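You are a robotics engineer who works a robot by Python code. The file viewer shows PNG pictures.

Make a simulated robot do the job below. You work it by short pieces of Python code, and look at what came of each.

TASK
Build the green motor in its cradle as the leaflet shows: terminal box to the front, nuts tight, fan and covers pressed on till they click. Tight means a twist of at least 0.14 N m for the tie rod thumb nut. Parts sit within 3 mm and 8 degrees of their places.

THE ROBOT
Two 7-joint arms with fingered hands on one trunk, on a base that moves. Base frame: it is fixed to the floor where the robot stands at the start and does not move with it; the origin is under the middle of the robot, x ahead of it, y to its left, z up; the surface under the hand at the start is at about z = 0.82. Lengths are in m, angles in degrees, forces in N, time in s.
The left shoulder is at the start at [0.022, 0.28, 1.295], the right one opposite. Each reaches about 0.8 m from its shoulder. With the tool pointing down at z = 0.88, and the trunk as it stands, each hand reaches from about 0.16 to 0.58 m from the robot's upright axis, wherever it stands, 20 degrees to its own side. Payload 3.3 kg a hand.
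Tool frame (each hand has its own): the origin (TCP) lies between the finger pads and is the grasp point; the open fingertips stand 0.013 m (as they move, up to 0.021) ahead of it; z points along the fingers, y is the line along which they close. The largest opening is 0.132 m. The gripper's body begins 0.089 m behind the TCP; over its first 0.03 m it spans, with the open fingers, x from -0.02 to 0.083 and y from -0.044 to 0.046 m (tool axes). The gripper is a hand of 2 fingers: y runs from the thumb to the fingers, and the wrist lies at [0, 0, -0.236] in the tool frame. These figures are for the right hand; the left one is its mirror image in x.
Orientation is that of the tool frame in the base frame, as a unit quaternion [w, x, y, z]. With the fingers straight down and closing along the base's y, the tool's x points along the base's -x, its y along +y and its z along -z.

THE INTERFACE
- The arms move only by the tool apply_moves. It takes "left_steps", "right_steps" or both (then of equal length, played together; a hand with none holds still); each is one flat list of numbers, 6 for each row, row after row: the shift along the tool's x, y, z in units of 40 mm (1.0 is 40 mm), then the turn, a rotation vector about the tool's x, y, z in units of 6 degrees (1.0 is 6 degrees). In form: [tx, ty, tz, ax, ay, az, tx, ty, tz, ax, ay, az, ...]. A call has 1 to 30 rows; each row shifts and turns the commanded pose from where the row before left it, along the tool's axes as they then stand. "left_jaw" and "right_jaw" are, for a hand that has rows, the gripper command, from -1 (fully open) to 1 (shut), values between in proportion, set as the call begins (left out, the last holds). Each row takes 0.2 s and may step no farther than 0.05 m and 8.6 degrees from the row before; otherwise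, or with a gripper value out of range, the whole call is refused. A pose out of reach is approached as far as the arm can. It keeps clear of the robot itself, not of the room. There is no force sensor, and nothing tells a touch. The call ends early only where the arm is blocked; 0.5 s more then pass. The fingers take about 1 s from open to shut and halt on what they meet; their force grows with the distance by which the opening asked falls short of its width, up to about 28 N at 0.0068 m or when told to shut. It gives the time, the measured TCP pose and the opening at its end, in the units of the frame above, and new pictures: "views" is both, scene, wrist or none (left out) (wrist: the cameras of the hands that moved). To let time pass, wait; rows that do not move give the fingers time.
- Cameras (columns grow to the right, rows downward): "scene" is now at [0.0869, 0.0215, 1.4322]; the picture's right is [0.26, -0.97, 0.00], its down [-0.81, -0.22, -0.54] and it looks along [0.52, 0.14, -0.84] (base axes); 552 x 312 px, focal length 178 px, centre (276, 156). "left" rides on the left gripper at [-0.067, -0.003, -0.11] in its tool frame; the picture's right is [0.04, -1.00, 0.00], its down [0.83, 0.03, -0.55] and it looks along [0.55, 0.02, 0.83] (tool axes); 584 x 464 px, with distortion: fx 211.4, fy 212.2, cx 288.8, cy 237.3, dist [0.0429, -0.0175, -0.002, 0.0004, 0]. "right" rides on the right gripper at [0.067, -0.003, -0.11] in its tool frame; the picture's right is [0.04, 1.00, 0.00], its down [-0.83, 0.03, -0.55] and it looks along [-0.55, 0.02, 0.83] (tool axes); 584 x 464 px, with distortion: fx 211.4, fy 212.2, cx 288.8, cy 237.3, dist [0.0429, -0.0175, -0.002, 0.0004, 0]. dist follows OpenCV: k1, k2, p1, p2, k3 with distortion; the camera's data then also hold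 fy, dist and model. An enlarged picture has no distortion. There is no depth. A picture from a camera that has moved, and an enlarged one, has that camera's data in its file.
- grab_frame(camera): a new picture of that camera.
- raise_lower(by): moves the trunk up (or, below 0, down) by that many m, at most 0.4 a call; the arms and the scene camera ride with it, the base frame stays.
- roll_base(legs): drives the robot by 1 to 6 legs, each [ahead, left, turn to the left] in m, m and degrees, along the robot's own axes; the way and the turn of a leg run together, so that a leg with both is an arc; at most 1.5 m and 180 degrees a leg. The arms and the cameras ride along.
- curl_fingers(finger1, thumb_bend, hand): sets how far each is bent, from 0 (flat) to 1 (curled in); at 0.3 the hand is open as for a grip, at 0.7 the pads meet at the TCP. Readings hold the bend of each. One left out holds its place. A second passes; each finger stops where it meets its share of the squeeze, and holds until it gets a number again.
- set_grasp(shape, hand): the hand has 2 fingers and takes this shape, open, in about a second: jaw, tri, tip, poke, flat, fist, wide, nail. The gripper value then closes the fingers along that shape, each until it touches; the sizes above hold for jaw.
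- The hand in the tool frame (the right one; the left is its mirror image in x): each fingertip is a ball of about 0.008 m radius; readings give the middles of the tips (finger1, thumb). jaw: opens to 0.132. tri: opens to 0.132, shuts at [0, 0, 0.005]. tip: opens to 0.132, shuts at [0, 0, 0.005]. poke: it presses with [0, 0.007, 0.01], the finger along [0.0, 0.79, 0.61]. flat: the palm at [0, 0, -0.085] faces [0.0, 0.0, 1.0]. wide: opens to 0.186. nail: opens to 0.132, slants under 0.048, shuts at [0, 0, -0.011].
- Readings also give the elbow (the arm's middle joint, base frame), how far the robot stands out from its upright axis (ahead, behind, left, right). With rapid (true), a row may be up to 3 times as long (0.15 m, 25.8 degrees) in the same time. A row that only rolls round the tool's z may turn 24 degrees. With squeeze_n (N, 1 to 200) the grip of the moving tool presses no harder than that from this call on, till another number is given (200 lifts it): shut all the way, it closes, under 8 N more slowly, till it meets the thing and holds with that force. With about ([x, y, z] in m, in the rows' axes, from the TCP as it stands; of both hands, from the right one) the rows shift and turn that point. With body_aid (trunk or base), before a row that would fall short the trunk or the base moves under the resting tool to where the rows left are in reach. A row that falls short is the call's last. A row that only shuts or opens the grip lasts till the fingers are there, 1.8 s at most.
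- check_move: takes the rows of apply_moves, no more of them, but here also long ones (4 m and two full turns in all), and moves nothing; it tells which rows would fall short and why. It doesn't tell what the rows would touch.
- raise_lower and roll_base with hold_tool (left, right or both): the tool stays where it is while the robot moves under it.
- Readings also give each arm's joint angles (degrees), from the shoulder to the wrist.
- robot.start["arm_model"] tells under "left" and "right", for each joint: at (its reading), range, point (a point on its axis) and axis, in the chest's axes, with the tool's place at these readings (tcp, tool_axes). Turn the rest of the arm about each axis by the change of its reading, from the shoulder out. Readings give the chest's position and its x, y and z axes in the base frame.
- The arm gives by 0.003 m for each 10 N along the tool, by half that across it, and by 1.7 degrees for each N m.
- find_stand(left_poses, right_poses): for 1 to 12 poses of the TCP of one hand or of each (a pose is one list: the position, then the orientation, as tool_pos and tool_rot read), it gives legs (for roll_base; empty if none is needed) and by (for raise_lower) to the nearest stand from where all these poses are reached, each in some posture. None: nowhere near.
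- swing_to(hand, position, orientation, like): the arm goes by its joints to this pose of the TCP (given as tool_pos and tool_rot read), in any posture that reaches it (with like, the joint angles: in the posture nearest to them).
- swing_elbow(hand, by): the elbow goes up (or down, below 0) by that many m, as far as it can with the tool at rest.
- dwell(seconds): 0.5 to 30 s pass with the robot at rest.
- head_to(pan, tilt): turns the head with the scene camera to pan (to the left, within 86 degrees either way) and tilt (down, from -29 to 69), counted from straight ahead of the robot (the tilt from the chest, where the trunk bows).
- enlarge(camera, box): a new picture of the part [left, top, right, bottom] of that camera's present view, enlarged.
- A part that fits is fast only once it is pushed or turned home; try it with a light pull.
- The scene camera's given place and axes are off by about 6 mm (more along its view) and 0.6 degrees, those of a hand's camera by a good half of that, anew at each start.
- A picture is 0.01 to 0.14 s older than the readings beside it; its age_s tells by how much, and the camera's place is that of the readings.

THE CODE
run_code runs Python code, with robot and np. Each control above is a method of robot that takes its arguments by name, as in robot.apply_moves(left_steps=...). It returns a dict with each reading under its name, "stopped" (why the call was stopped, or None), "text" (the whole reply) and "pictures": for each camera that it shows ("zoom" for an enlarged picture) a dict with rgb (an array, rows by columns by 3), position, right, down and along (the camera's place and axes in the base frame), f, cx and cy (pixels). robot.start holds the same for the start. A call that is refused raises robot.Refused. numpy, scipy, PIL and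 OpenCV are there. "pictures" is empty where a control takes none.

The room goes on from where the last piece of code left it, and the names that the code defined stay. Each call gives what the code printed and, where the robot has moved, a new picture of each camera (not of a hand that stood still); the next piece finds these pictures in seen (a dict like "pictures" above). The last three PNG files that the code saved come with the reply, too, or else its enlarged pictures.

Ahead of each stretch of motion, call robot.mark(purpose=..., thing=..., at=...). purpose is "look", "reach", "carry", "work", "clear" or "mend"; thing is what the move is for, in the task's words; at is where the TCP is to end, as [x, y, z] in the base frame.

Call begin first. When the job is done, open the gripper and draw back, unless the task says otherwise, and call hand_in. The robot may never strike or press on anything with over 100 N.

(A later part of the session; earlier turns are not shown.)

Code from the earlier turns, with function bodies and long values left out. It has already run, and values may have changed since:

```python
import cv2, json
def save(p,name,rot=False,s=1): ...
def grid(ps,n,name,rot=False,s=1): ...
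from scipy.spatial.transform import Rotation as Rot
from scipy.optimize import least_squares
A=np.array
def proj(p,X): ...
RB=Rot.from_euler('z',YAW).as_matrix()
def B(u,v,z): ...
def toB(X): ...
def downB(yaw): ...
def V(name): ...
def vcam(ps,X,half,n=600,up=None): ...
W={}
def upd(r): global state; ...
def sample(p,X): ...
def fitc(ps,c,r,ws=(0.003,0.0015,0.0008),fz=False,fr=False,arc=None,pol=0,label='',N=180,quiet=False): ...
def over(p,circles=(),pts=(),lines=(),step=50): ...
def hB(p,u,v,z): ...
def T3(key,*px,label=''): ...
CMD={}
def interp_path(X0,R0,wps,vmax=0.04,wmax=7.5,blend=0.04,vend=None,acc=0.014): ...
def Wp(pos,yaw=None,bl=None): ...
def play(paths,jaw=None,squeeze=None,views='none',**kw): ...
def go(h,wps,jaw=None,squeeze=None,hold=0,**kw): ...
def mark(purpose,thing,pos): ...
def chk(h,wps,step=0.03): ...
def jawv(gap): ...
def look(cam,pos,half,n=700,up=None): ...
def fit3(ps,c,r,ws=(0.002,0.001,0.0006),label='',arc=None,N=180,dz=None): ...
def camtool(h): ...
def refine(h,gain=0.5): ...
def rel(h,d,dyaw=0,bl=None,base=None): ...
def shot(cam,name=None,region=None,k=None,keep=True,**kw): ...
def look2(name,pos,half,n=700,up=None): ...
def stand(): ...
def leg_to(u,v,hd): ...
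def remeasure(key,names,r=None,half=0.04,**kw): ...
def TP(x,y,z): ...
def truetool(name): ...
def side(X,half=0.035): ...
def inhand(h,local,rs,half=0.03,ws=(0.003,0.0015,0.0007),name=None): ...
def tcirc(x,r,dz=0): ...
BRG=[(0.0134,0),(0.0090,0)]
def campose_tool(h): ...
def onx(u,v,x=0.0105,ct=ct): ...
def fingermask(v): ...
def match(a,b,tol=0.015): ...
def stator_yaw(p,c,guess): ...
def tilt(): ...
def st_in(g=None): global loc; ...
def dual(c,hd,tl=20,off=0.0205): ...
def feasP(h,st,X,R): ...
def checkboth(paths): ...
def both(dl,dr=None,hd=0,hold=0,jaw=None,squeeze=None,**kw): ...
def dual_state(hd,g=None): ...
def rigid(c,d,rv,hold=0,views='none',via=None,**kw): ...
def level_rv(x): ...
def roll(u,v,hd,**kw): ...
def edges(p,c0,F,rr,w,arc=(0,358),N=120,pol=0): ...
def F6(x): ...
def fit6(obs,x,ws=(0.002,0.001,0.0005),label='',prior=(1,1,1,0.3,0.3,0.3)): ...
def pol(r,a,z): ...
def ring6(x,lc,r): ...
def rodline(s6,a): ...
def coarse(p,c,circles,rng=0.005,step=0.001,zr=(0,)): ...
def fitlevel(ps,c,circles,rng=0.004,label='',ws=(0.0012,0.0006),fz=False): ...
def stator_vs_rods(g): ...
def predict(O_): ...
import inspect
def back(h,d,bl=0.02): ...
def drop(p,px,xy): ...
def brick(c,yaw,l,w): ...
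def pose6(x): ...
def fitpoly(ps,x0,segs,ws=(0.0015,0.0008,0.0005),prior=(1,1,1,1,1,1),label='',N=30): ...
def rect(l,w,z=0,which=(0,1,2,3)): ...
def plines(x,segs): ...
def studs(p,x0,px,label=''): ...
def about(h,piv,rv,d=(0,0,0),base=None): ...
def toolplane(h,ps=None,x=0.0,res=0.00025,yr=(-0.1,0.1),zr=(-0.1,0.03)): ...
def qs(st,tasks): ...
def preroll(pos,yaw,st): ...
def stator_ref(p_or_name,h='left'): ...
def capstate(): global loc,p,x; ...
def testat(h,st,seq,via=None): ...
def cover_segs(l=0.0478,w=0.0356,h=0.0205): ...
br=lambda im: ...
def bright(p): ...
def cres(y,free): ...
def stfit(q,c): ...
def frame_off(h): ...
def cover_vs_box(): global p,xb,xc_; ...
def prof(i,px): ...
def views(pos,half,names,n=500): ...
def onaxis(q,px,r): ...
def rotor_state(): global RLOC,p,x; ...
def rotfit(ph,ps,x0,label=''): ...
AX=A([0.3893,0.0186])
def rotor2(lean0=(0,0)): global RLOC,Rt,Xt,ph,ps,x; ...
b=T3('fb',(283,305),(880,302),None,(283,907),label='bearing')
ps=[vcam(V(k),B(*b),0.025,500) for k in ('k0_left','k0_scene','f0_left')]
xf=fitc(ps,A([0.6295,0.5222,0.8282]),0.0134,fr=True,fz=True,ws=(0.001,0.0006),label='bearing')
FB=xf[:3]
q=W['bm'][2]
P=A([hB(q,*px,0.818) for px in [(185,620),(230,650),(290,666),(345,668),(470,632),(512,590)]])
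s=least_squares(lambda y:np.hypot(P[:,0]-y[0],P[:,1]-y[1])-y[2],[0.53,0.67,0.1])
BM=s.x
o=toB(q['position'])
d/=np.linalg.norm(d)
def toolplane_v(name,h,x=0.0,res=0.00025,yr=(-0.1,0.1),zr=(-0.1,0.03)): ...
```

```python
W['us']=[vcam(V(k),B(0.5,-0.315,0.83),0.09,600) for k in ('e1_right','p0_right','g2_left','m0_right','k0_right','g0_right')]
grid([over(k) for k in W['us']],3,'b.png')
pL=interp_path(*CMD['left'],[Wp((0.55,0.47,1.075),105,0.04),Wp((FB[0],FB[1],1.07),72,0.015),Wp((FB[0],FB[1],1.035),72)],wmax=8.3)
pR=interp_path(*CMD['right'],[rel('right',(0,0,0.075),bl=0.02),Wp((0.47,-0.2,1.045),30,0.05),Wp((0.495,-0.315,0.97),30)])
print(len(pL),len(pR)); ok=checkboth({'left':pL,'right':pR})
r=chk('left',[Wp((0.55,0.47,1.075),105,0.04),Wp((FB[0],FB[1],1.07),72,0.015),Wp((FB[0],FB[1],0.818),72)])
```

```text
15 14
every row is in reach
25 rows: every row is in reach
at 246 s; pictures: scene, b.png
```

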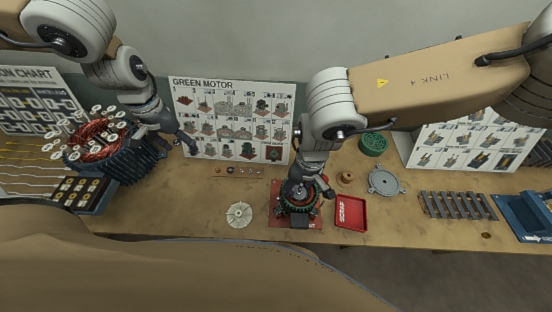

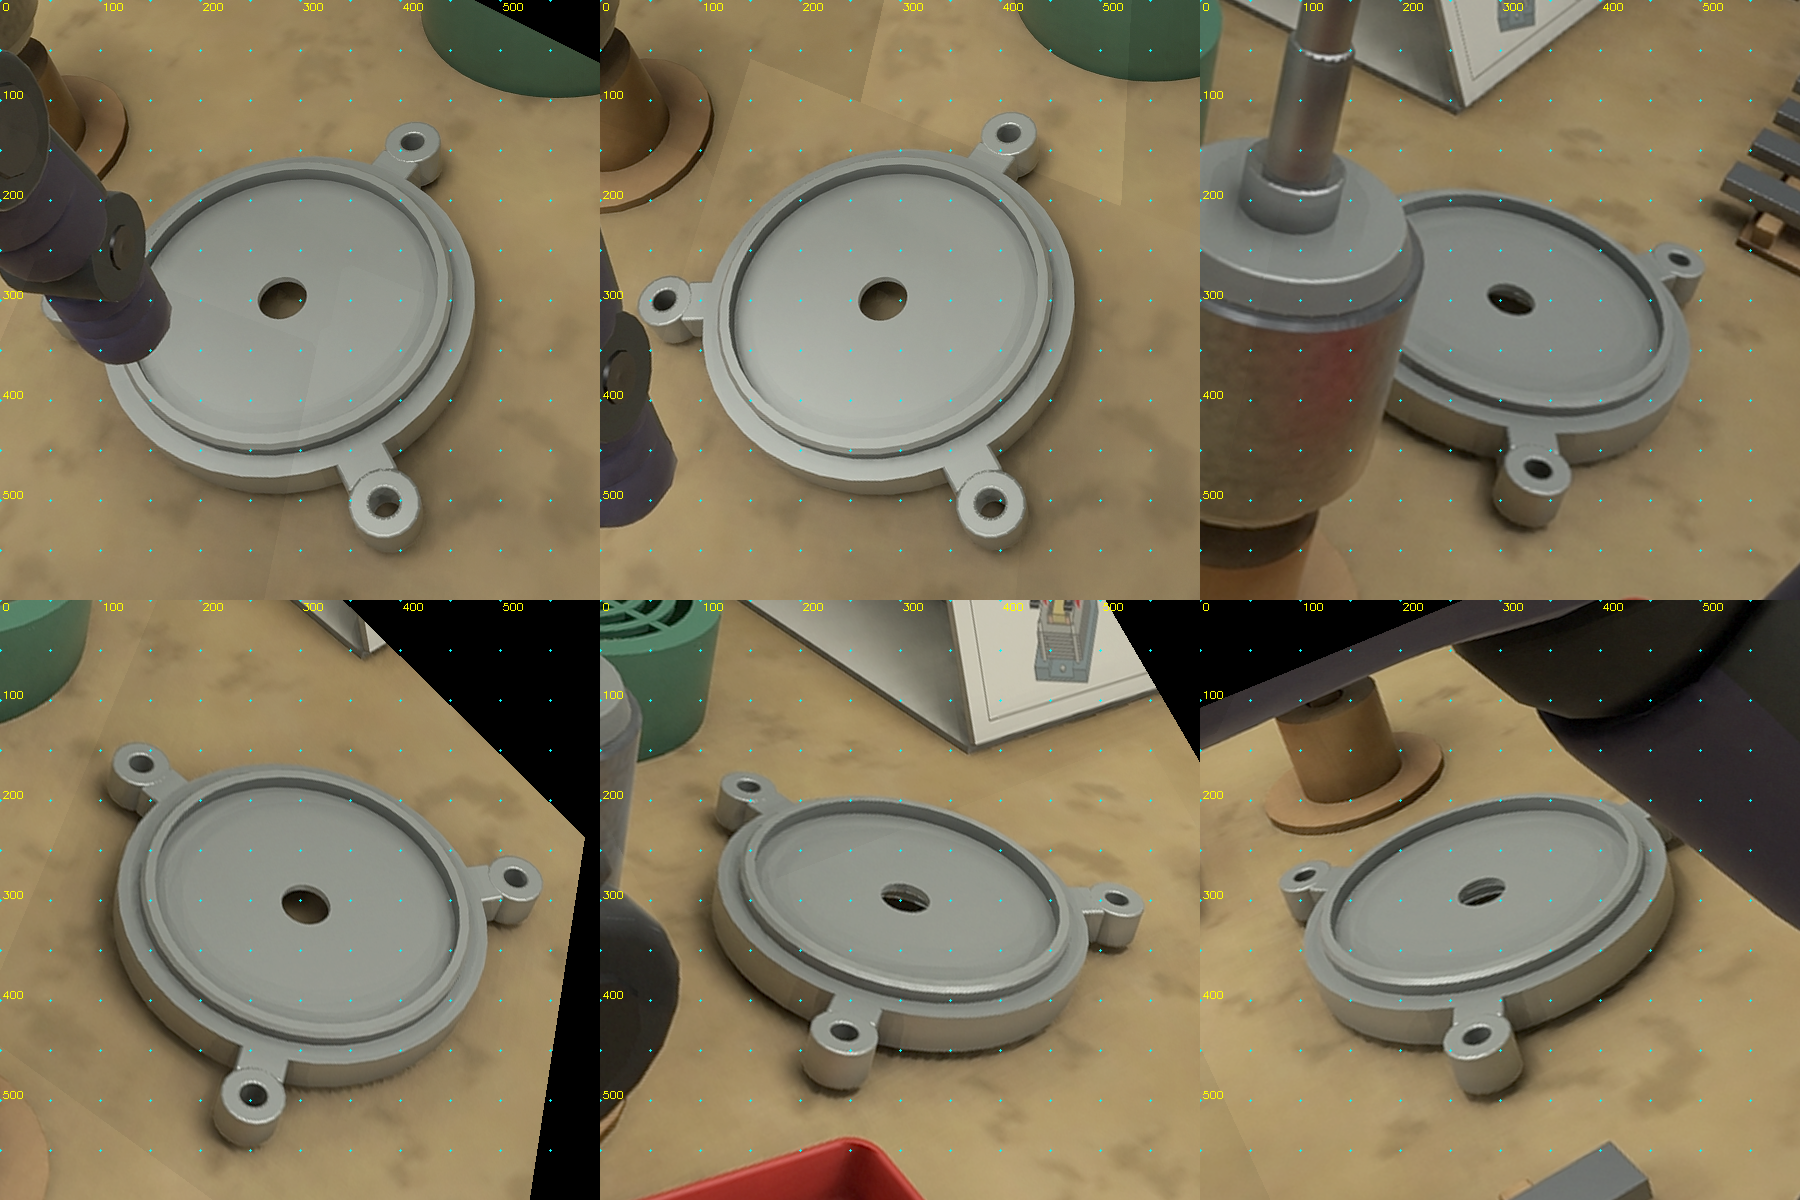

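```python
l0=T3('us',(412,141),(1008,133),None,(141,764),(747,787),None,label='lug far')
l1=T3('us',None,(664,299),(1537,469),(254,1095),(844,1032),(1304,876),label='lug left')
l2=T3('us',(384,504),(991,504),(1679,259),(515,877),(1117,899),(1476,1034),label='lug right')
uc=(l0+l1+l2)/3; print(uc,[(round(np.hypot(*(l-uc)[:2]),4),round(np.degrees(np.arctan2(*(l-uc)[1::-1])),1)) for l in (l0,l1,l2)])
psu=[W['us'][i] for i in (1,3,4,5)]
for nm,z,r in [('centre hole',0.833,0.007),('spigot inner',0.837,0.0455),('spigot outer',0.837,0.0485),('rim',0.832,0.056)]:
    x=fitc(psu,np.r_[uc[:2],z],r,ws=(0.0015,0.001,0.0005),label=nm)
q=W['us'][4]; o=toB(q['position']); d=uc[:2]-o[:2]; d/=np.linalg.norm(d)
print('rim bottom',drop(q,(320,452),uc[:2]-0.056*d))
```

```text
lug far [ 0.5659 -0.3084  0.834 ] [0.13 0.01 0.24 0.21]
lug left [ 0.458  -0.2536  0.8341] [0.37 0.21 0.26 0.08 0.43]
lug right [ 0.4643 -0.3747  0.8342] [0.39 0.11 0.07 0.26 0.1  0.25]
[ 0.4961 -0.3122  0.8341] [(np.float64(0.07), np.float64(3.1)), (np.float64(0.0699), np.float64(123.0)), (np.float64(0.0701), np.float64(-117.0))]
centre hole c [ 0.4961 -0.3124  0.8341] dia 0.0146 med 0.08 inl 0.97 n 681
spigot inner c [ 0.4961 -0.3125  0.8389] dia 0.0916 med 0.06 inl 1.00 n 569
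spigot outer c [ 0.4959 -0.3123  0.837 ] dia 0.0987 med 0.19 inl 0.73 n 495
rim c [ 0.4961 -0.3125  0.8339] dia 0.1118 med 0.07 inl 0.99 n 464
rim bottom [ 0.4497 -0.2769  0.8237]
at 246 s; pictures: none, as the robot has not moved
```

```python
US=A([0.4961,-0.3124,0.834]); USYAW=3.0
pR=interp_path(*CMD['right'],[rel('right',(0,0,0.075),bl=0.02),Wp((0.47,-0.2,1.04),15,0.05),Wp((US[0],US[1],0.93),3)])
mark('reach','second bearing',(FB[0],FB[1],0.8185))
r=upd(robot.set_grasp(shape='nail',hand='left'))
r=play({'left':pL,'right':pR},jaw={'left':jawv(0.044)})
shot('left','n0_left'); refine('left')
print(truetool('n0_left')[0],toB(CMD['left'][0]))
p=look2('n0_left',FB,0.025,500); xf=fitc([p],FB,0.0134,fr=True,fz=True,ws=(0.002,0.001,0.0006),label='bearing')
pw=vcam(V('n0_left'),B(0.62,0.54,0.88),0.17,1000)
def handlines(pos,yaw,h='left',yk=0.070,zk=-0.047):
    R=downB(yaw); sx=-1 if h=='left' else 1
    f=lambda P:[A(pos)+toB(R@A(q)) for q in P]
    return [f([(x_,y_,zk) for x_,y_ in [(0.011,yk),(-0.011,yk),(-0.011,-yk),(0.011,-yk),(0.011,yk)]]),f([(sx*x_,y_,-0.089) for x_,y_ in [(0.02,0.016),(0.085,0.016),(0.085,-0.02),(0.02,-0.02)]])]
th=np.linspace(0,2*np.pi,60)
save(over(pw,[xf,np.r_[BM[:2],0.97,BM[2]]],lines=handlines((FB[0],FB[1],0.8185),72)+[[(0.5586,0.465,0.824),(0.70,0.465,1.07)]]),'a.png')
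```

```text
left err mm [ 0.03 -2.74  0.1 ] deg [-0.15 -0.21  0.1 ]
left B [0.6286 0.5201 1.0351] yaw 72.10 lean [ 0.21 -0.15] gap 0.0425 q [ 118.   49. -138.   62.  -74.   28.  -86.] tips [-0.0005  0.0307 -0.0109  0.0001 -0.0301 -0.0118] t 250.6
right err mm [-2.25 -0.09 -1.6 ] deg [ 0.09 -0.24  0.27]
right B [ 0.4939 -0.3125  0.9284] yaw 3.27 lean [0.24 0.09] gap 0.038 q [  98.   27. -125.   74.  -61.   15.   34.] tips [ 0.0002  0.0259  0.0059 -0.0006 -0.0277  0.0038] t 250.6
locate n0_left feat 120 pts 39 nz(B mm) [-0.62 -0.74  0.2 ] [-0.    0.07  0.02] sd [0.39 0.3  0.42 0.05 0.06 0.02]
[0.6287 0.519  1.0351] [0.6288 0.5214 1.035 ]
bearing c [0.6285 0.5227 0.8282] dia 0.0268 med 0.01 inl 1.00 n 180
at 251 s; pictures: scene, right, left, a.png
```

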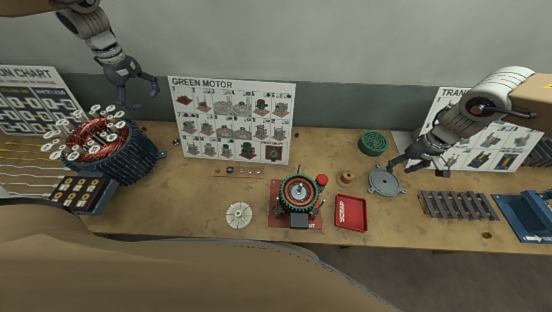

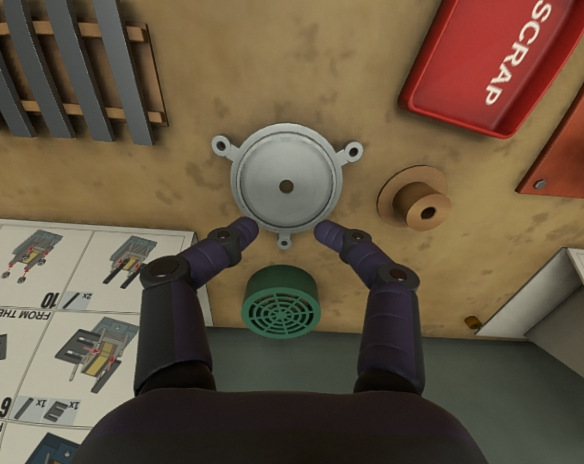

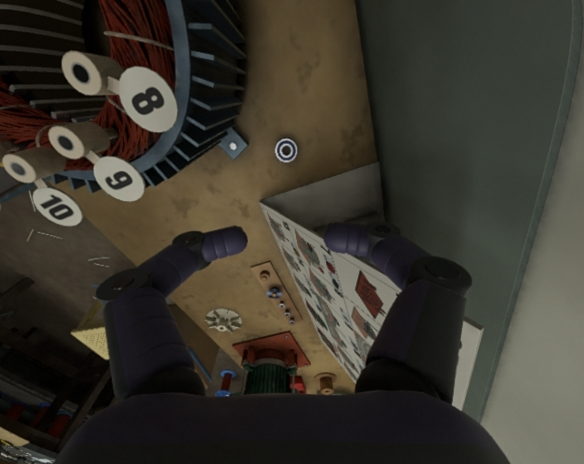

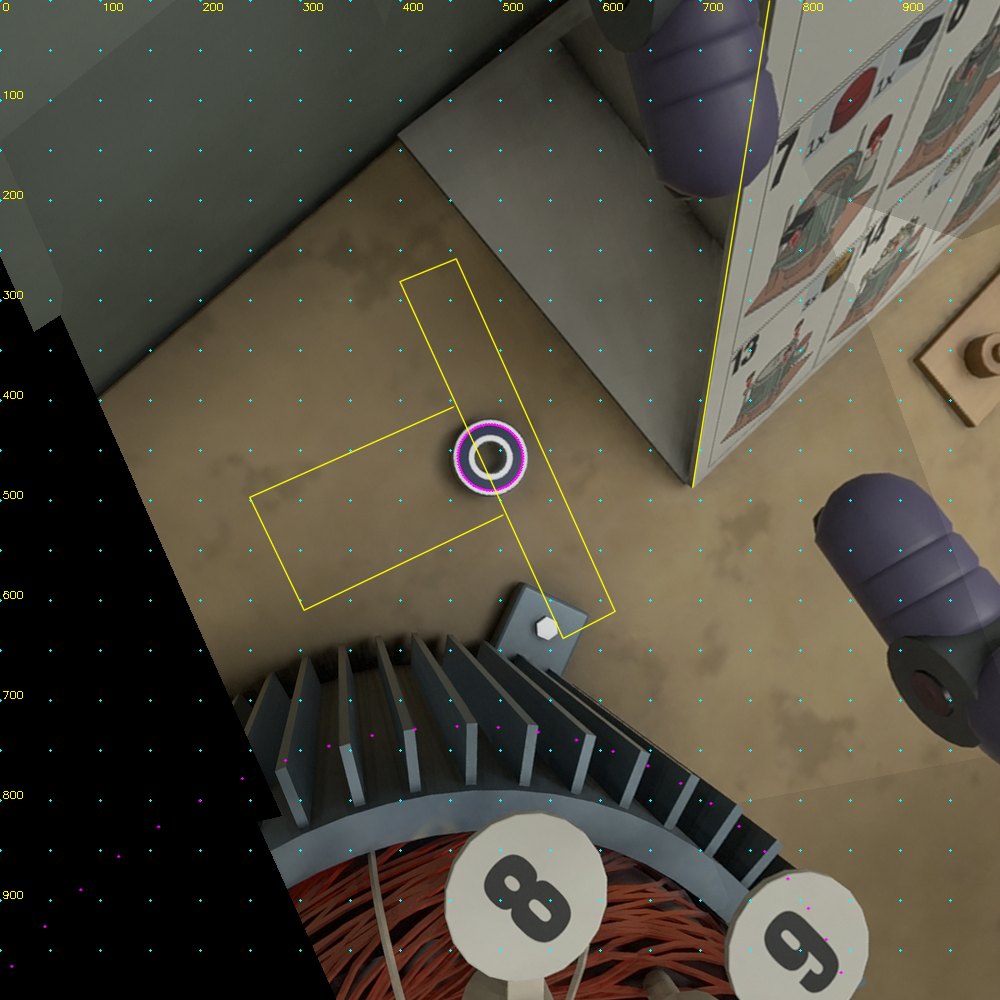

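```python
F=A([hB(pw,*px,0.829) for px in [(497,645),(522,582),(588,614),(562,675)]]); print(F)
for yaw in (66,72,78,82):
    R=downB(yaw); L=(F-np.r_[FB[:2],0.8185])@(RB.T@R); cam=[np.hypot(*(FB[:2]+toB(R@A([-0.085,s*0.018,0]))[:2]-BM[:2]))-BM[2] for s in (1,-1)]
    print(yaw,'foot corners in tool xy',np.round(L[1:3,:2]*1e3,1).tolist(),'camera clearance',np.round(min(cam)*1e3,1))
```

```text
[[0.5714 0.5728 0.829 ]
 [0.5828 0.5479 0.829 ]
 [0.5536 0.5368 0.829 ]
 [0.5432 0.5619 0.829 ]]
66 foot corners in tool xy [[-4.4, 52.0], [17.7, 74.1]] camera clearance 29.4
72 foot corners in tool xy [[-9.8, 51.3], [9.8, 75.6]] camera clearance 20.9
78 foot corners in tool xy [[-15.1, 50.0], [1.9, 76.2]] camera clearance 12.7
82 foot corners in tool xy [[-18.5, 48.8], [-3.4, 76.1]] camera clearance 7.7
at 251 s; pictures: none, as the robot has not moved
```

```python
r=go('left',[Wp((0.6285,0.5245,0.99),77,0.02),Wp((0.6285,0.5245,0.836),77)],vmax=0.03,acc=0.01,vend=0.006)
p,x,loc,ax=inhand('left',(0,0,0.008),BRG,ws=(0.003,0.0015,0.0007))
X,R=camtool('left'); xl=fitlevel([p],x[:3],BRG,rng=0.003,label='level'); d=xl[:3]-X; print('bearing - TCP',d)
save(over(p,lines=[tcirc(x,*c) for c in BRG]),'a.png')
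```

```text
left err mm [-0.09 -1.5   0.6 ] deg [-0.12  0.2   0.04]
left B [0.6284 0.523  0.8366] yaw 77.04 lean [-0.2  -0.12] gap 0.0425 q [  78.   42. -124.   38.  -53.   25.  -83.] tips [-0.0005  0.0307 -0.0109  0.0001 -0.0301 -0.0118] t 253.1
 c [0.6279 0.5234 0.8274] lean deg (u,v) [-0.01  0.01] med 0.02 inl 1.00 n 360
in hand [-0.0005 -0.      0.0077] axis [ 0.0015  0.0013 -1.    ]
level c [0.6279 0.5234 0.8274] lean,yaw [-0. -0. -0.] med 0.02 inl 1.00 n 240
bearing - TCP [ 0.0001  0.0005 -0.0077]
at 253 s; pictures: scene, left, a.png
```

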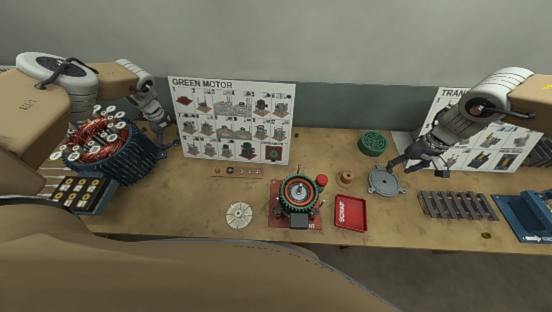

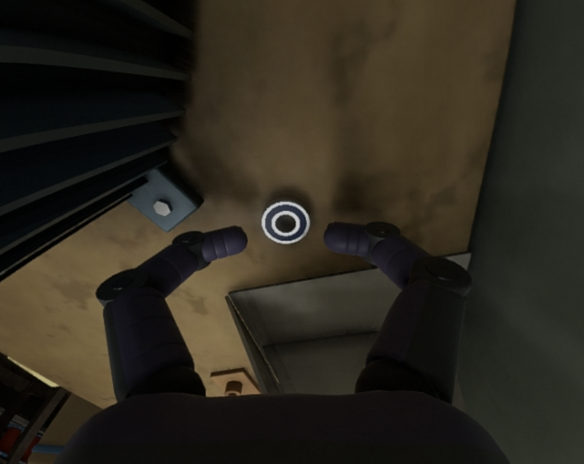

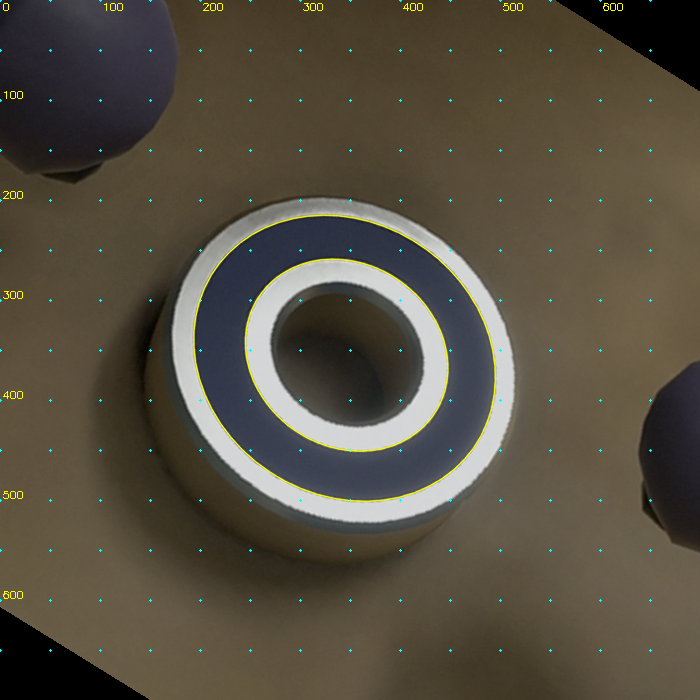

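```python
r=go('left',[rel('left',(0.0001,0.0004,-0.0172))],vmax=0.007,acc=0.005,vend=0.003)
r=go('left',[],hold=6,jaw=1,squeeze=10)
p,x,loc,ax=inhand('left',(0,0,-0.0097),BRG,ws=(0.003,0.0015,0.0007))
save(over(p,lines=[tcirc(x,*c) for c in BRG]),'a.png')
```

```text
left err mm [ 0.02 -1.13  0.7 ] deg [-0.12  0.2   0.04]
left B [0.6286 0.5238 0.8195] yaw 77.04 lean [-0.2  -0.12] gap 0.0425 q [  74.   39. -126.   33.  -50.   28.  -83.] tips [-0.0005  0.0307 -0.0109  0.0001 -0.0301 -0.0118] t 255.0
left err mm [ 0.09 -1.25  1.  ] deg [-0.12  0.2   0.04]
left B [0.6287 0.5237 0.8198] yaw 77.04 lean [-0.2  -0.12] gap 0.026 q [  74.   39. -126.   33.  -50.   28.  -83.] tips [-0.0001  0.019  -0.0119 -0.0001 -0.0227 -0.0119] t 257.2
 c [0.6299 0.523  0.828 ] lean deg (u,v) [ 0.25 -0.16] med 0.02 inl 1.00 n 343
in hand [-0.0003 -0.0015 -0.0094] axis [ 0.0022 -0.0034 -1.    ]
at 257 s; pictures: scene, left, a.png
```

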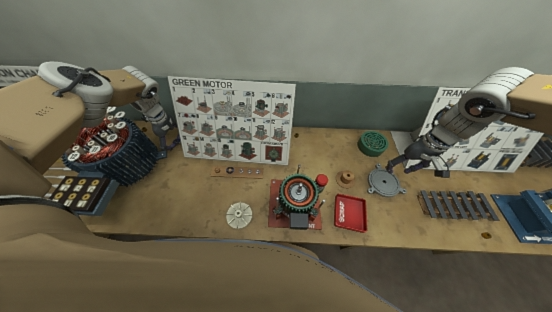

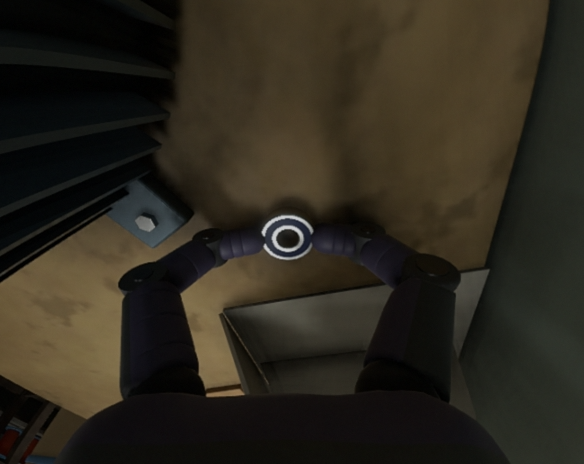

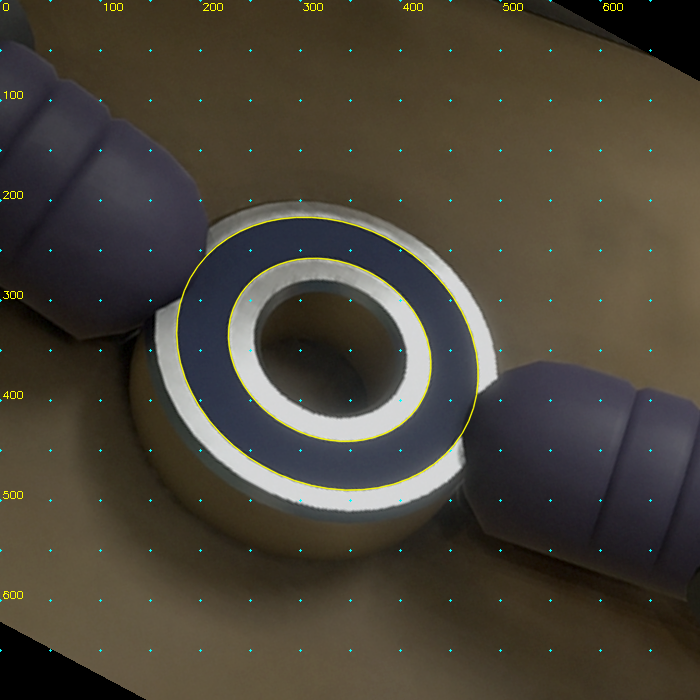

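```python
mark('carry','second bearing',(AX[0],AX[1],0.957))
r=go('left',[rel('left',(0,0,0.02))],vmax=0.008,acc=0.005,vend=0.008)
p,x,loc,ax=inhand('left',loc,BRG,ws=(0.002,0.001,0.0006))
if abs(loc[2]+0.0095)<0.002 and np.hypot(*ax[:2])<0.05:
    R=downB(120); off=toB(R@loc); X=toB(CMD['left'][0])
    wps=[Wp((X[0],X[1],1.065),77,0.03),Wp((0.53,0.42,1.075),90,0.05),Wp((AX[0]-off[0],AX[1]-off[1],1.06),120,0.025),Wp((AX[0]-off[0],AX[1]-off[1],1.016),120)]
    r=chk('left',wps)
    if 'every row' in r['text']:
        r=go('left',wps,vmax=0.04,acc=0.012,vend=0.007)
        p,x,loc,ax=inhand('left',loc,BRG,ws=(0.002,0.001,0.0006))
        pt=look('left',(AX[0],AX[1],0.995),0.045,800)
        save(over(pt,lines=[tcirc(x,*c) for c in BRG]),'a.png')
```

```text
left err mm [-1.79 -0.13 -1.5 ] deg [0.04 0.16 0.04]
left B [0.6268 0.5248 0.8373] yaw 77.04 lean [-0.16  0.04] gap 0.0252 q [  78.   43. -124.   40.  -54.   24.  -83.] tips [-0.0001  0.019  -0.0119  0.0001 -0.0232 -0.0107] t 258.2
 c [0.6298 0.5238 0.8466] lean deg (u,v) [ 1.44 -0.3 ] med 0.01 inl 1.00 n 343
in hand [-0.0003 -0.0017 -0.0089] axis [ 0.0005 -0.0257 -0.9997]
29 rows: every row is in reach
left err mm [-0.71  0.15  0.2 ] deg [ 0.05  0.25 -0.08]
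left B [0.3873 0.0176 1.0162] yaw 119.92 lean [-0.25  0.05] gap 0.0226 q [ 110.  -12. -106.   99.  -67.   17.   63.] tips [ 0.      0.0186 -0.0098  0.0007 -0.0221 -0.0119] t 264.0
 c [0.3906 0.012  1.0132] lean deg (u,v) [-11.94   6.14] med 0.23 inl 0.56 n 268
in hand [ 0.0062 -0.0013  0.0034] axis [-0.1975  0.1302 -0.9716]
at 264 s; pictures: scene, left, a.png
```

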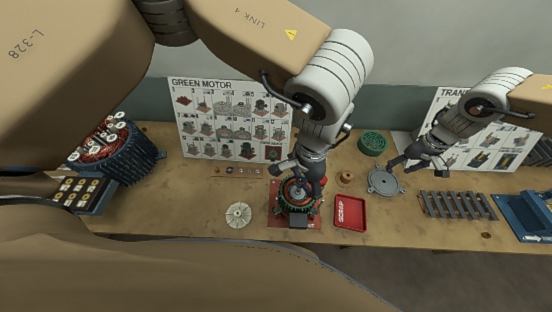

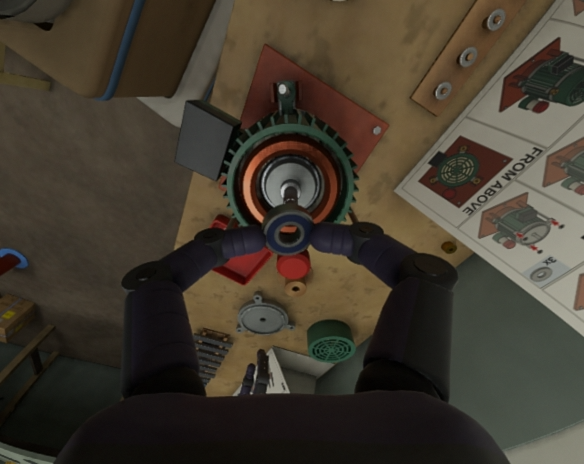

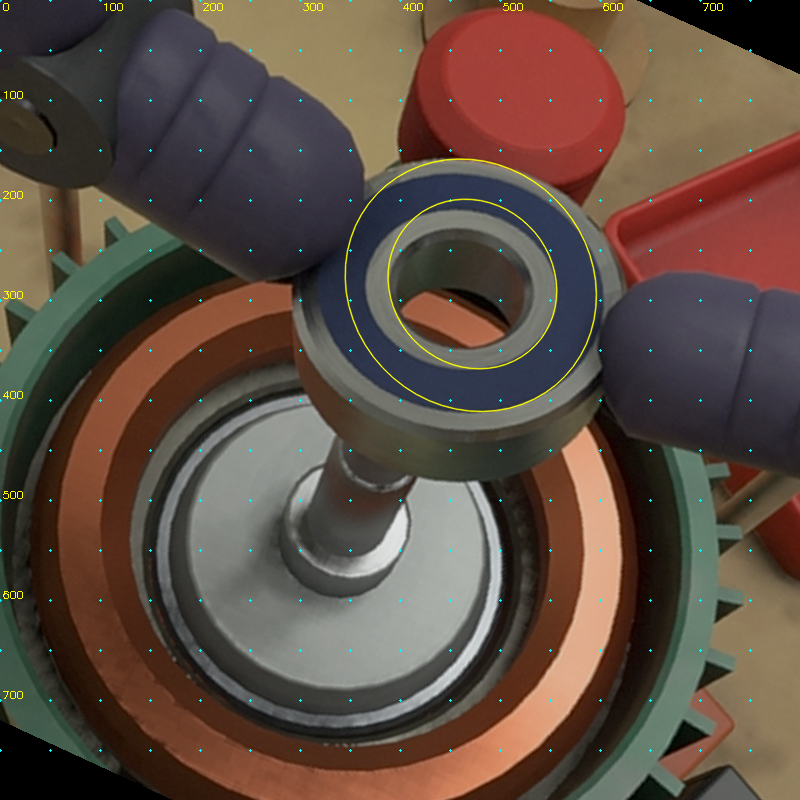

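```python
def widefit(p,c0,circles,rng=0.006,zs=np.arange(-0.006,0.0061,0.002),leans=(-20,-10,0,10,20),ws=(0.0012,0.0007,0.0005)):
    best=None; th=np.linspace(0,2*np.pi,48,endpoint=False); e0=np.stack([np.cos(th),np.sin(th),0*th],1); g=np.arange(-rng,rng+1e-9,0.0008)
    C=A([[a,b,z] for a in g for b in g for z in zs])+c0
    for lu in leans:
        for lv in leans:
            F_=Rot.from_rotvec(np.radians([-lv,lu,0])).as_matrix(); e=e0@F_.T; s=0
            for rr,dz in circles:
                ci,o1=sample(p,(C[:,None]+dz*F_[:,2]+(rr-0.0006)*e)@RB.T); co,o2=sample(p,(C[:,None]+dz*F_[:,2]+(rr+0.0006)*e)@RB.T)
                s=s+(np.abs(np.sqrt(ci)-np.sqrt(co)).sum(2).clip(0,6)*o1*o2).mean(1)
            i=np.argmax(s)
            if best is None or s[i]>best[0]: best=(s[i],C[i],lu,lv)
    return fit3t([p],np.r_[best[1],np.radians(best[2:])],circles,ws)
src=inspect.getsource(fit3).replace('def fit3(ps,c,r,','def fit3t(ps,c,r,').replace('x=np.r_[c,0,0].astype(float)','x=A(c,float).copy()'); exec(src)
X,R=camtool('left'); p=look('left',X+[0,0,0.008],0.025,700)
x=widefit(p,X+[0,0,0.007],BRG); loc=R.T@RB@(x[:3]-X); ax=R.T@RB@Rot.from_rotvec([-x[4],x[3],0]).as_matrix()[:,2]; print(loc,ax)
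save(over(p,lines=[tcirc(x,*c) for c in BRG+[(0.016,-0.0093)]]),'a.png')
```

```text
c [0.3883 0.0186 1.0222] lean deg (u,v) [8.18 3.71] med 0.03 inl 1.00 n 332
[-0.0007 -0.0025 -0.0056] [ 0.0124 -0.1512 -0.9884]
at 264 s; pictures: a.png
```

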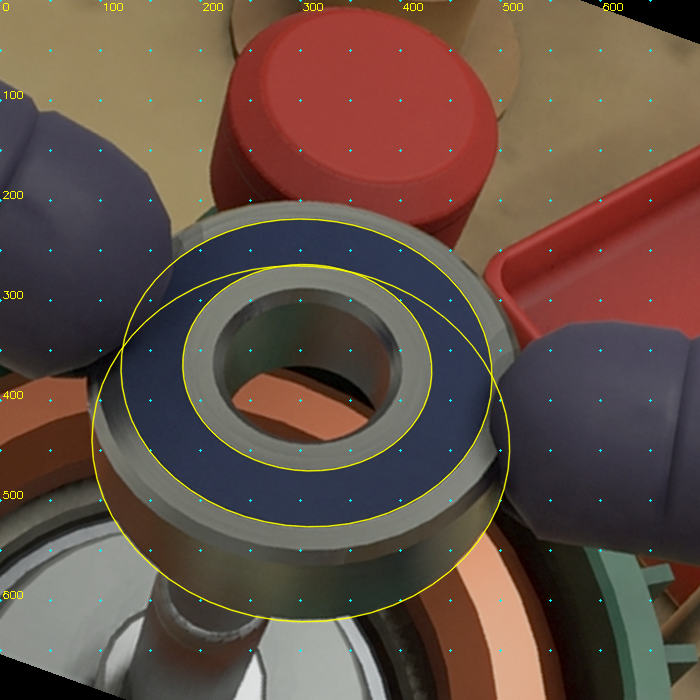

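```python
o=frame_off('left')
TIP=A([0.3897,0.019,1.0017])
pr=look('left',(AX[0],AX[1],0.95),0.035,700); xr=fitc([pr],A([0.3894,0.0189,0.9461])+o,0.0219,fz=True,fr=True,arc=(30,210),ws=(0.001,0.0005),label='end ring'); print(xr[:3]-o)
bot=tcirc(x,0,-0.010)[0]; d=TIP+o-bot; print('tip - bearing bottom',d)
piv=R.T@RB@(bot-X)
w1=about('left',piv,(3.7,-8.2,0),(d[0],d[1],d[2]+0.004)); w2=rel('left',(0,0,-0.016),base=w1)
path=[about('left',piv,(1.85,-4.1,0),(d[0]/2,d[1]/2,(d[2]+0.004)/2)),w1,rel('left',(0,0,-0.003),base=w1),rel('left',(0,0,-0.009),base=w1),w2]
if checkboth({'left':path+[rel('left',(0,0,-0.05),base=w1)][:0]}):
    r=play({'left':path})
    X,R=camtool('left'); p=look('left',X+[0,0,0.008],0.025,700)
    x=widefit(p,X+toB(R@loc),BRG,rng=0.004,leans=(-10,0,10)); loc=R.T@RB@(x[:3]-X); print(loc)
    save(over(p,lines=[tcirc(x,*c) for c in BRG+[(0.016,-0.0093)]]),'a.png')
```

```text
stator c [0.3889 0.0177 0.9604] lean,yaw [0. 0. 0.] med 0.01 inl 0.99 n 84
end ring c [0.3891 0.018  0.9465] dia 0.0438 med 0.09 inl 0.94 n 180
[0.3896 0.0187 0.9461]
tip - bearing bottom [ 0.0022  0.0004 -0.0102]
left hand would fall short: row 2 (row 2: the arm would meet the robot's body; short by 0.003 m and 4.0 degrees; the last pose is in reach with the trunk moved by -0.15 m; with body_aid the robot looks for a place from which the rows are in reach)
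at 264 s; pictures: scene, 1863_zoom.png, 1864_zoom.png, 1866_zoom.png
```

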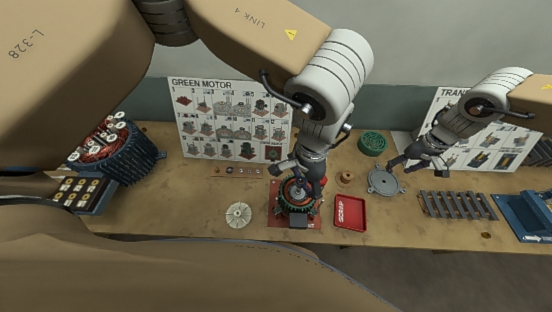

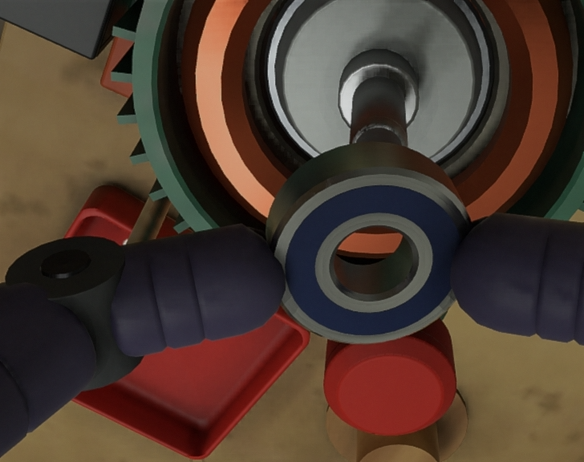

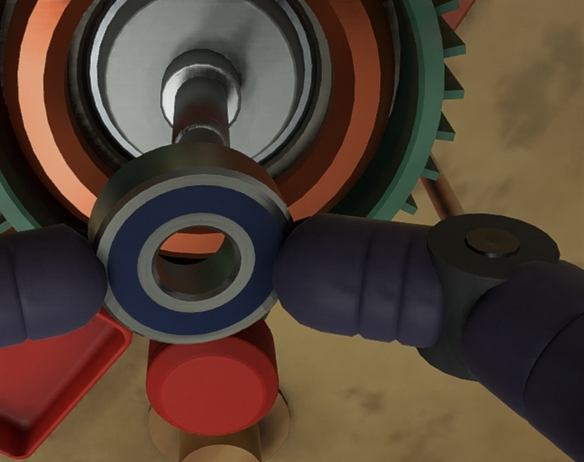

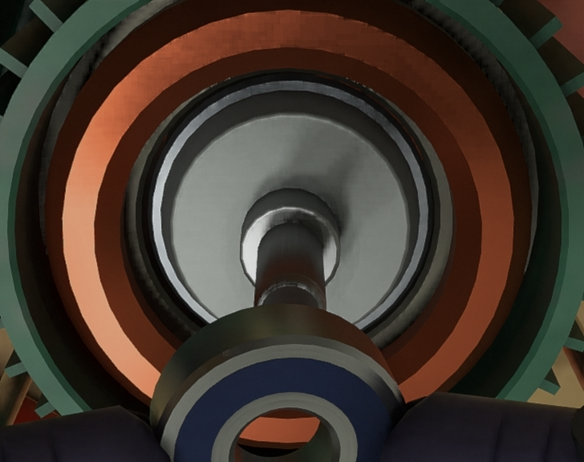

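```python
mid=tcirc(x,0,-0.007)[0]; piv=R.T@RB@(mid-X); d=TIP+o-mid
for f in (0.45,0.3,0.15,0):
    rv=A([3.7,-8.2,0])*f
    w1=about('left',piv,rv,(d[0],d[1],d[2]+0.0065)); 
    path=[about('left',piv,rv/2,(d[0]*0.7,d[1]*0.7,(d[2]+0.0065)/2)),w1,rel('left',(0,0,-0.004),base=w1),rel('left',(0,0,-0.010),base=w1),rel('left',(0,0,-0.017),base=w1)]
    if checkboth({'left':path}): break
print(f,d)
r=play({'left':path})
X,R=camtool('left'); p=look('left',X+[0,0,0.004],0.025,700)
x=widefit(p,X+toB(R@loc),BRG,rng=0.004,leans=(-10,0,10)); loc=R.T@RB@(x[:3]-X); print(loc)
save(over(p,lines=[tcirc(x,*c) for c in BRG+[(0.016,-0.0093)]]),'a.png')
```

```text
every row is in reach
0.45 [ 0.0018  0.0002 -0.0132]
left err mm [-0.54 -1.41 -2.11] deg [ 0.2   0.1  -0.07]
left B [0.3891 0.0162 0.9901] yaw 119.93 lean [3.59 1.86] gap 0.0226 q [ 108.  -16. -109.   98.  -68.   12.   65.] tips [ 0.      0.0186 -0.0098  0.0007 -0.0221 -0.0119] t 265.4
 c [0.3908 0.0181 0.9956] lean deg (u,v) [4.25 1.8 ] med 0.03 inl 1.00 n 330
[-0.0007 -0.0025 -0.0056]
at 265 s; pictures: scene, left, a.png
```

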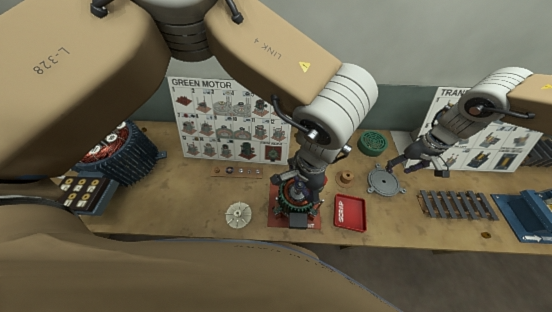

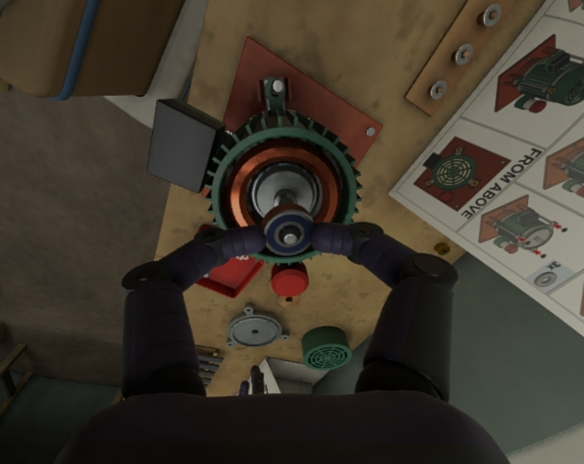

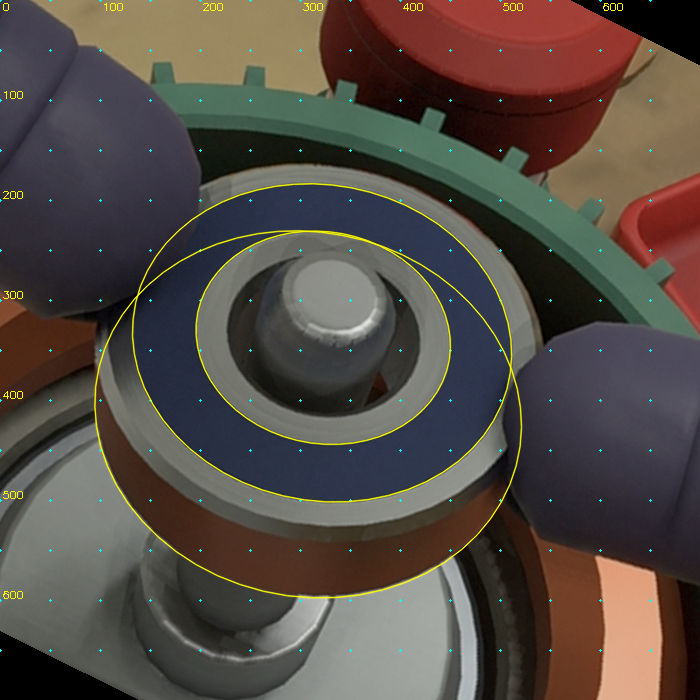

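```python
o=frame_off('left'); xt=fitc([p],hB(p,330,297,1.0017+o[2]),0.0036,fz=True,ws=(0.0006,0.0004),label='tip'); mid=tcirc(x,0,-0.005)[0]; d=xt[:3]-mid; print('tip - bearing mid',d,'o',o)
piv=R.T@RB@(mid-X); dz=0.9604+o[2]-mid[2]; print(dz)
for f in (0.5,0.3,0.15,0):
    w1=about('left',piv,A([1.8,-4.25,0])*f,(d[0]-0.0001,d[1],-0.004)); w2=rel('left',(0,0,dz+0.004-0.0005),base=w1)
    path=interp_path(*CMD['left'],[w1+(0.001,),w2],vmax=0.006,acc=0.003,vend=0.003)
    if checkboth({'left':path}): break
print(f)
r=play({'left':path})
o=frame_off('left'); X,R=camtool('left'); p=look('left',X+[0,0,0.004],0.025,700)
x=widefit(p,X+toB(R@loc),BRG,rng=0.003,leans=(-5,0,5)); loc=R.T@RB@(x[:3]-X); print(loc,'bearing top',x[:3]-o)
save(over(p,lines=[tcirc(x,*c) for c in BRG+[(0.016,-0.0093)]]),'a.png')
```

```text
stator c [0.3907 0.0177 0.959 ] lean,yaw [-0.  0.  0.] med 0.03 inl 1.00 n 81
tip c [0.3908 0.0184 1.0007] dia 0.0072 med 0.03 inl 0.92 n 148
tip - bearing mid [0.0004 0.0004 0.0102] o [ 0.0012 -0.0007 -0.001 ]
-0.031146392014810176
every row is in reach
0.5
left err mm [-1.07  0.29 -1.1 ] deg [-0.    0.11 -0.12]
left B [0.389  0.0183 0.9594] yaw 119.91 lean [5.7  2.54] gap 0.0225 q [  98.  -17. -106.   94.  -76.    2.   62.] tips [ 0.      0.0186 -0.0098  0.0007 -0.0221 -0.0119] t 267.5
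  stator c [0.391  0.0186 0.9601] lean,yaw [0. 0. 0.] med 0.04 inl 0.97 n 85
 c [0.3914 0.0191 0.9656] lean deg (u,v) [2.03 1.13] med 0.02 inl 1.00 n 262
[-0.0007 -0.0025 -0.0055] bearing top [0.3899 0.019  0.9655]
at 267 s; pictures: scene, left, a.png
```

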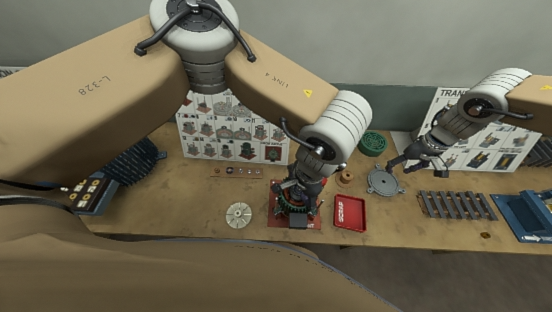

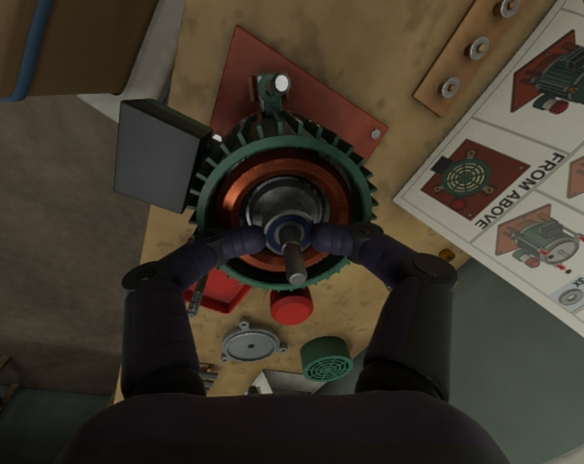

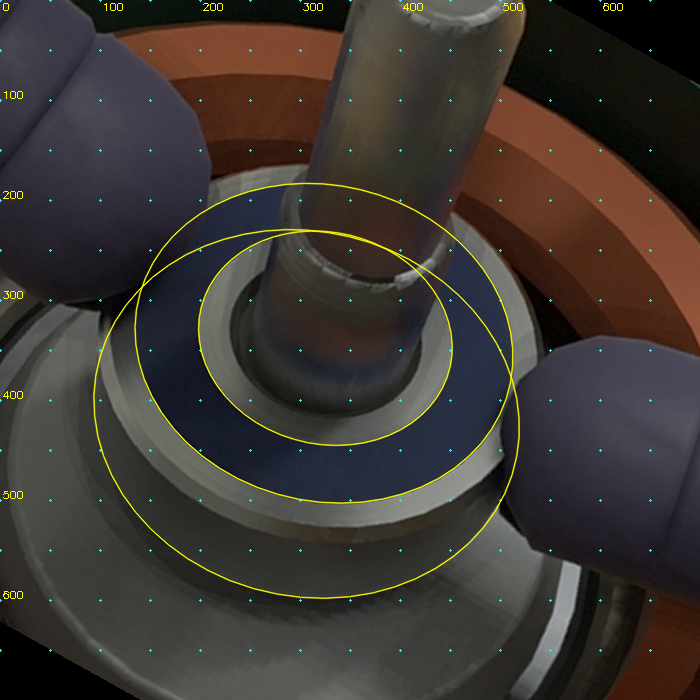

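```python
mark('clear','second bearing',(AX[0],AX[1],1.03))
r=play({'left':[CMD['left']]*3},jaw={'left':jawv(0.041)})
o=frame_off('left'); X,R=camtool('left'); p=look('left',X+[0,0,0.004],0.025,700)
x=fit3([p],x[:3],BRG); print('bearing top',x[:3]-o)
nm=('f1_left','b0_left','k0_left','m0_right','f0_left','st0_left')
W['wv']=[vcam(V(k),B(0.5045,0.255,0.832),0.04,600,up=A([0,0,1.])+0.01*RB[:,0]) for k in nm]
grid([over(k) for k in W['wv']],3,'b.png')
```

```text
left err mm [-1.02  0.48 -0.9 ] deg [-0.01  0.1  -0.02]
left B [0.389  0.0185 0.9596] yaw 120.02 lean [5.7  2.55] gap 0.0403 q [  98.  -17. -106.   94.  -76.    2.   62.] tips [-0.0002  0.029  -0.0105 -0.0003 -0.0293 -0.0106] t 268.8
  stator c [0.391  0.0186 0.9601] lean,yaw [ 0.  0. -0.] med 0.04 inl 0.97 n 86
 c [0.3914 0.0192 0.965 ] lean deg (u,v) [-0.1   0.09] med 0.01 inl 1.00 n 286
bearing top [0.3899 0.019  0.9649]
at 269 s; pictures: scene, left, b.png
```

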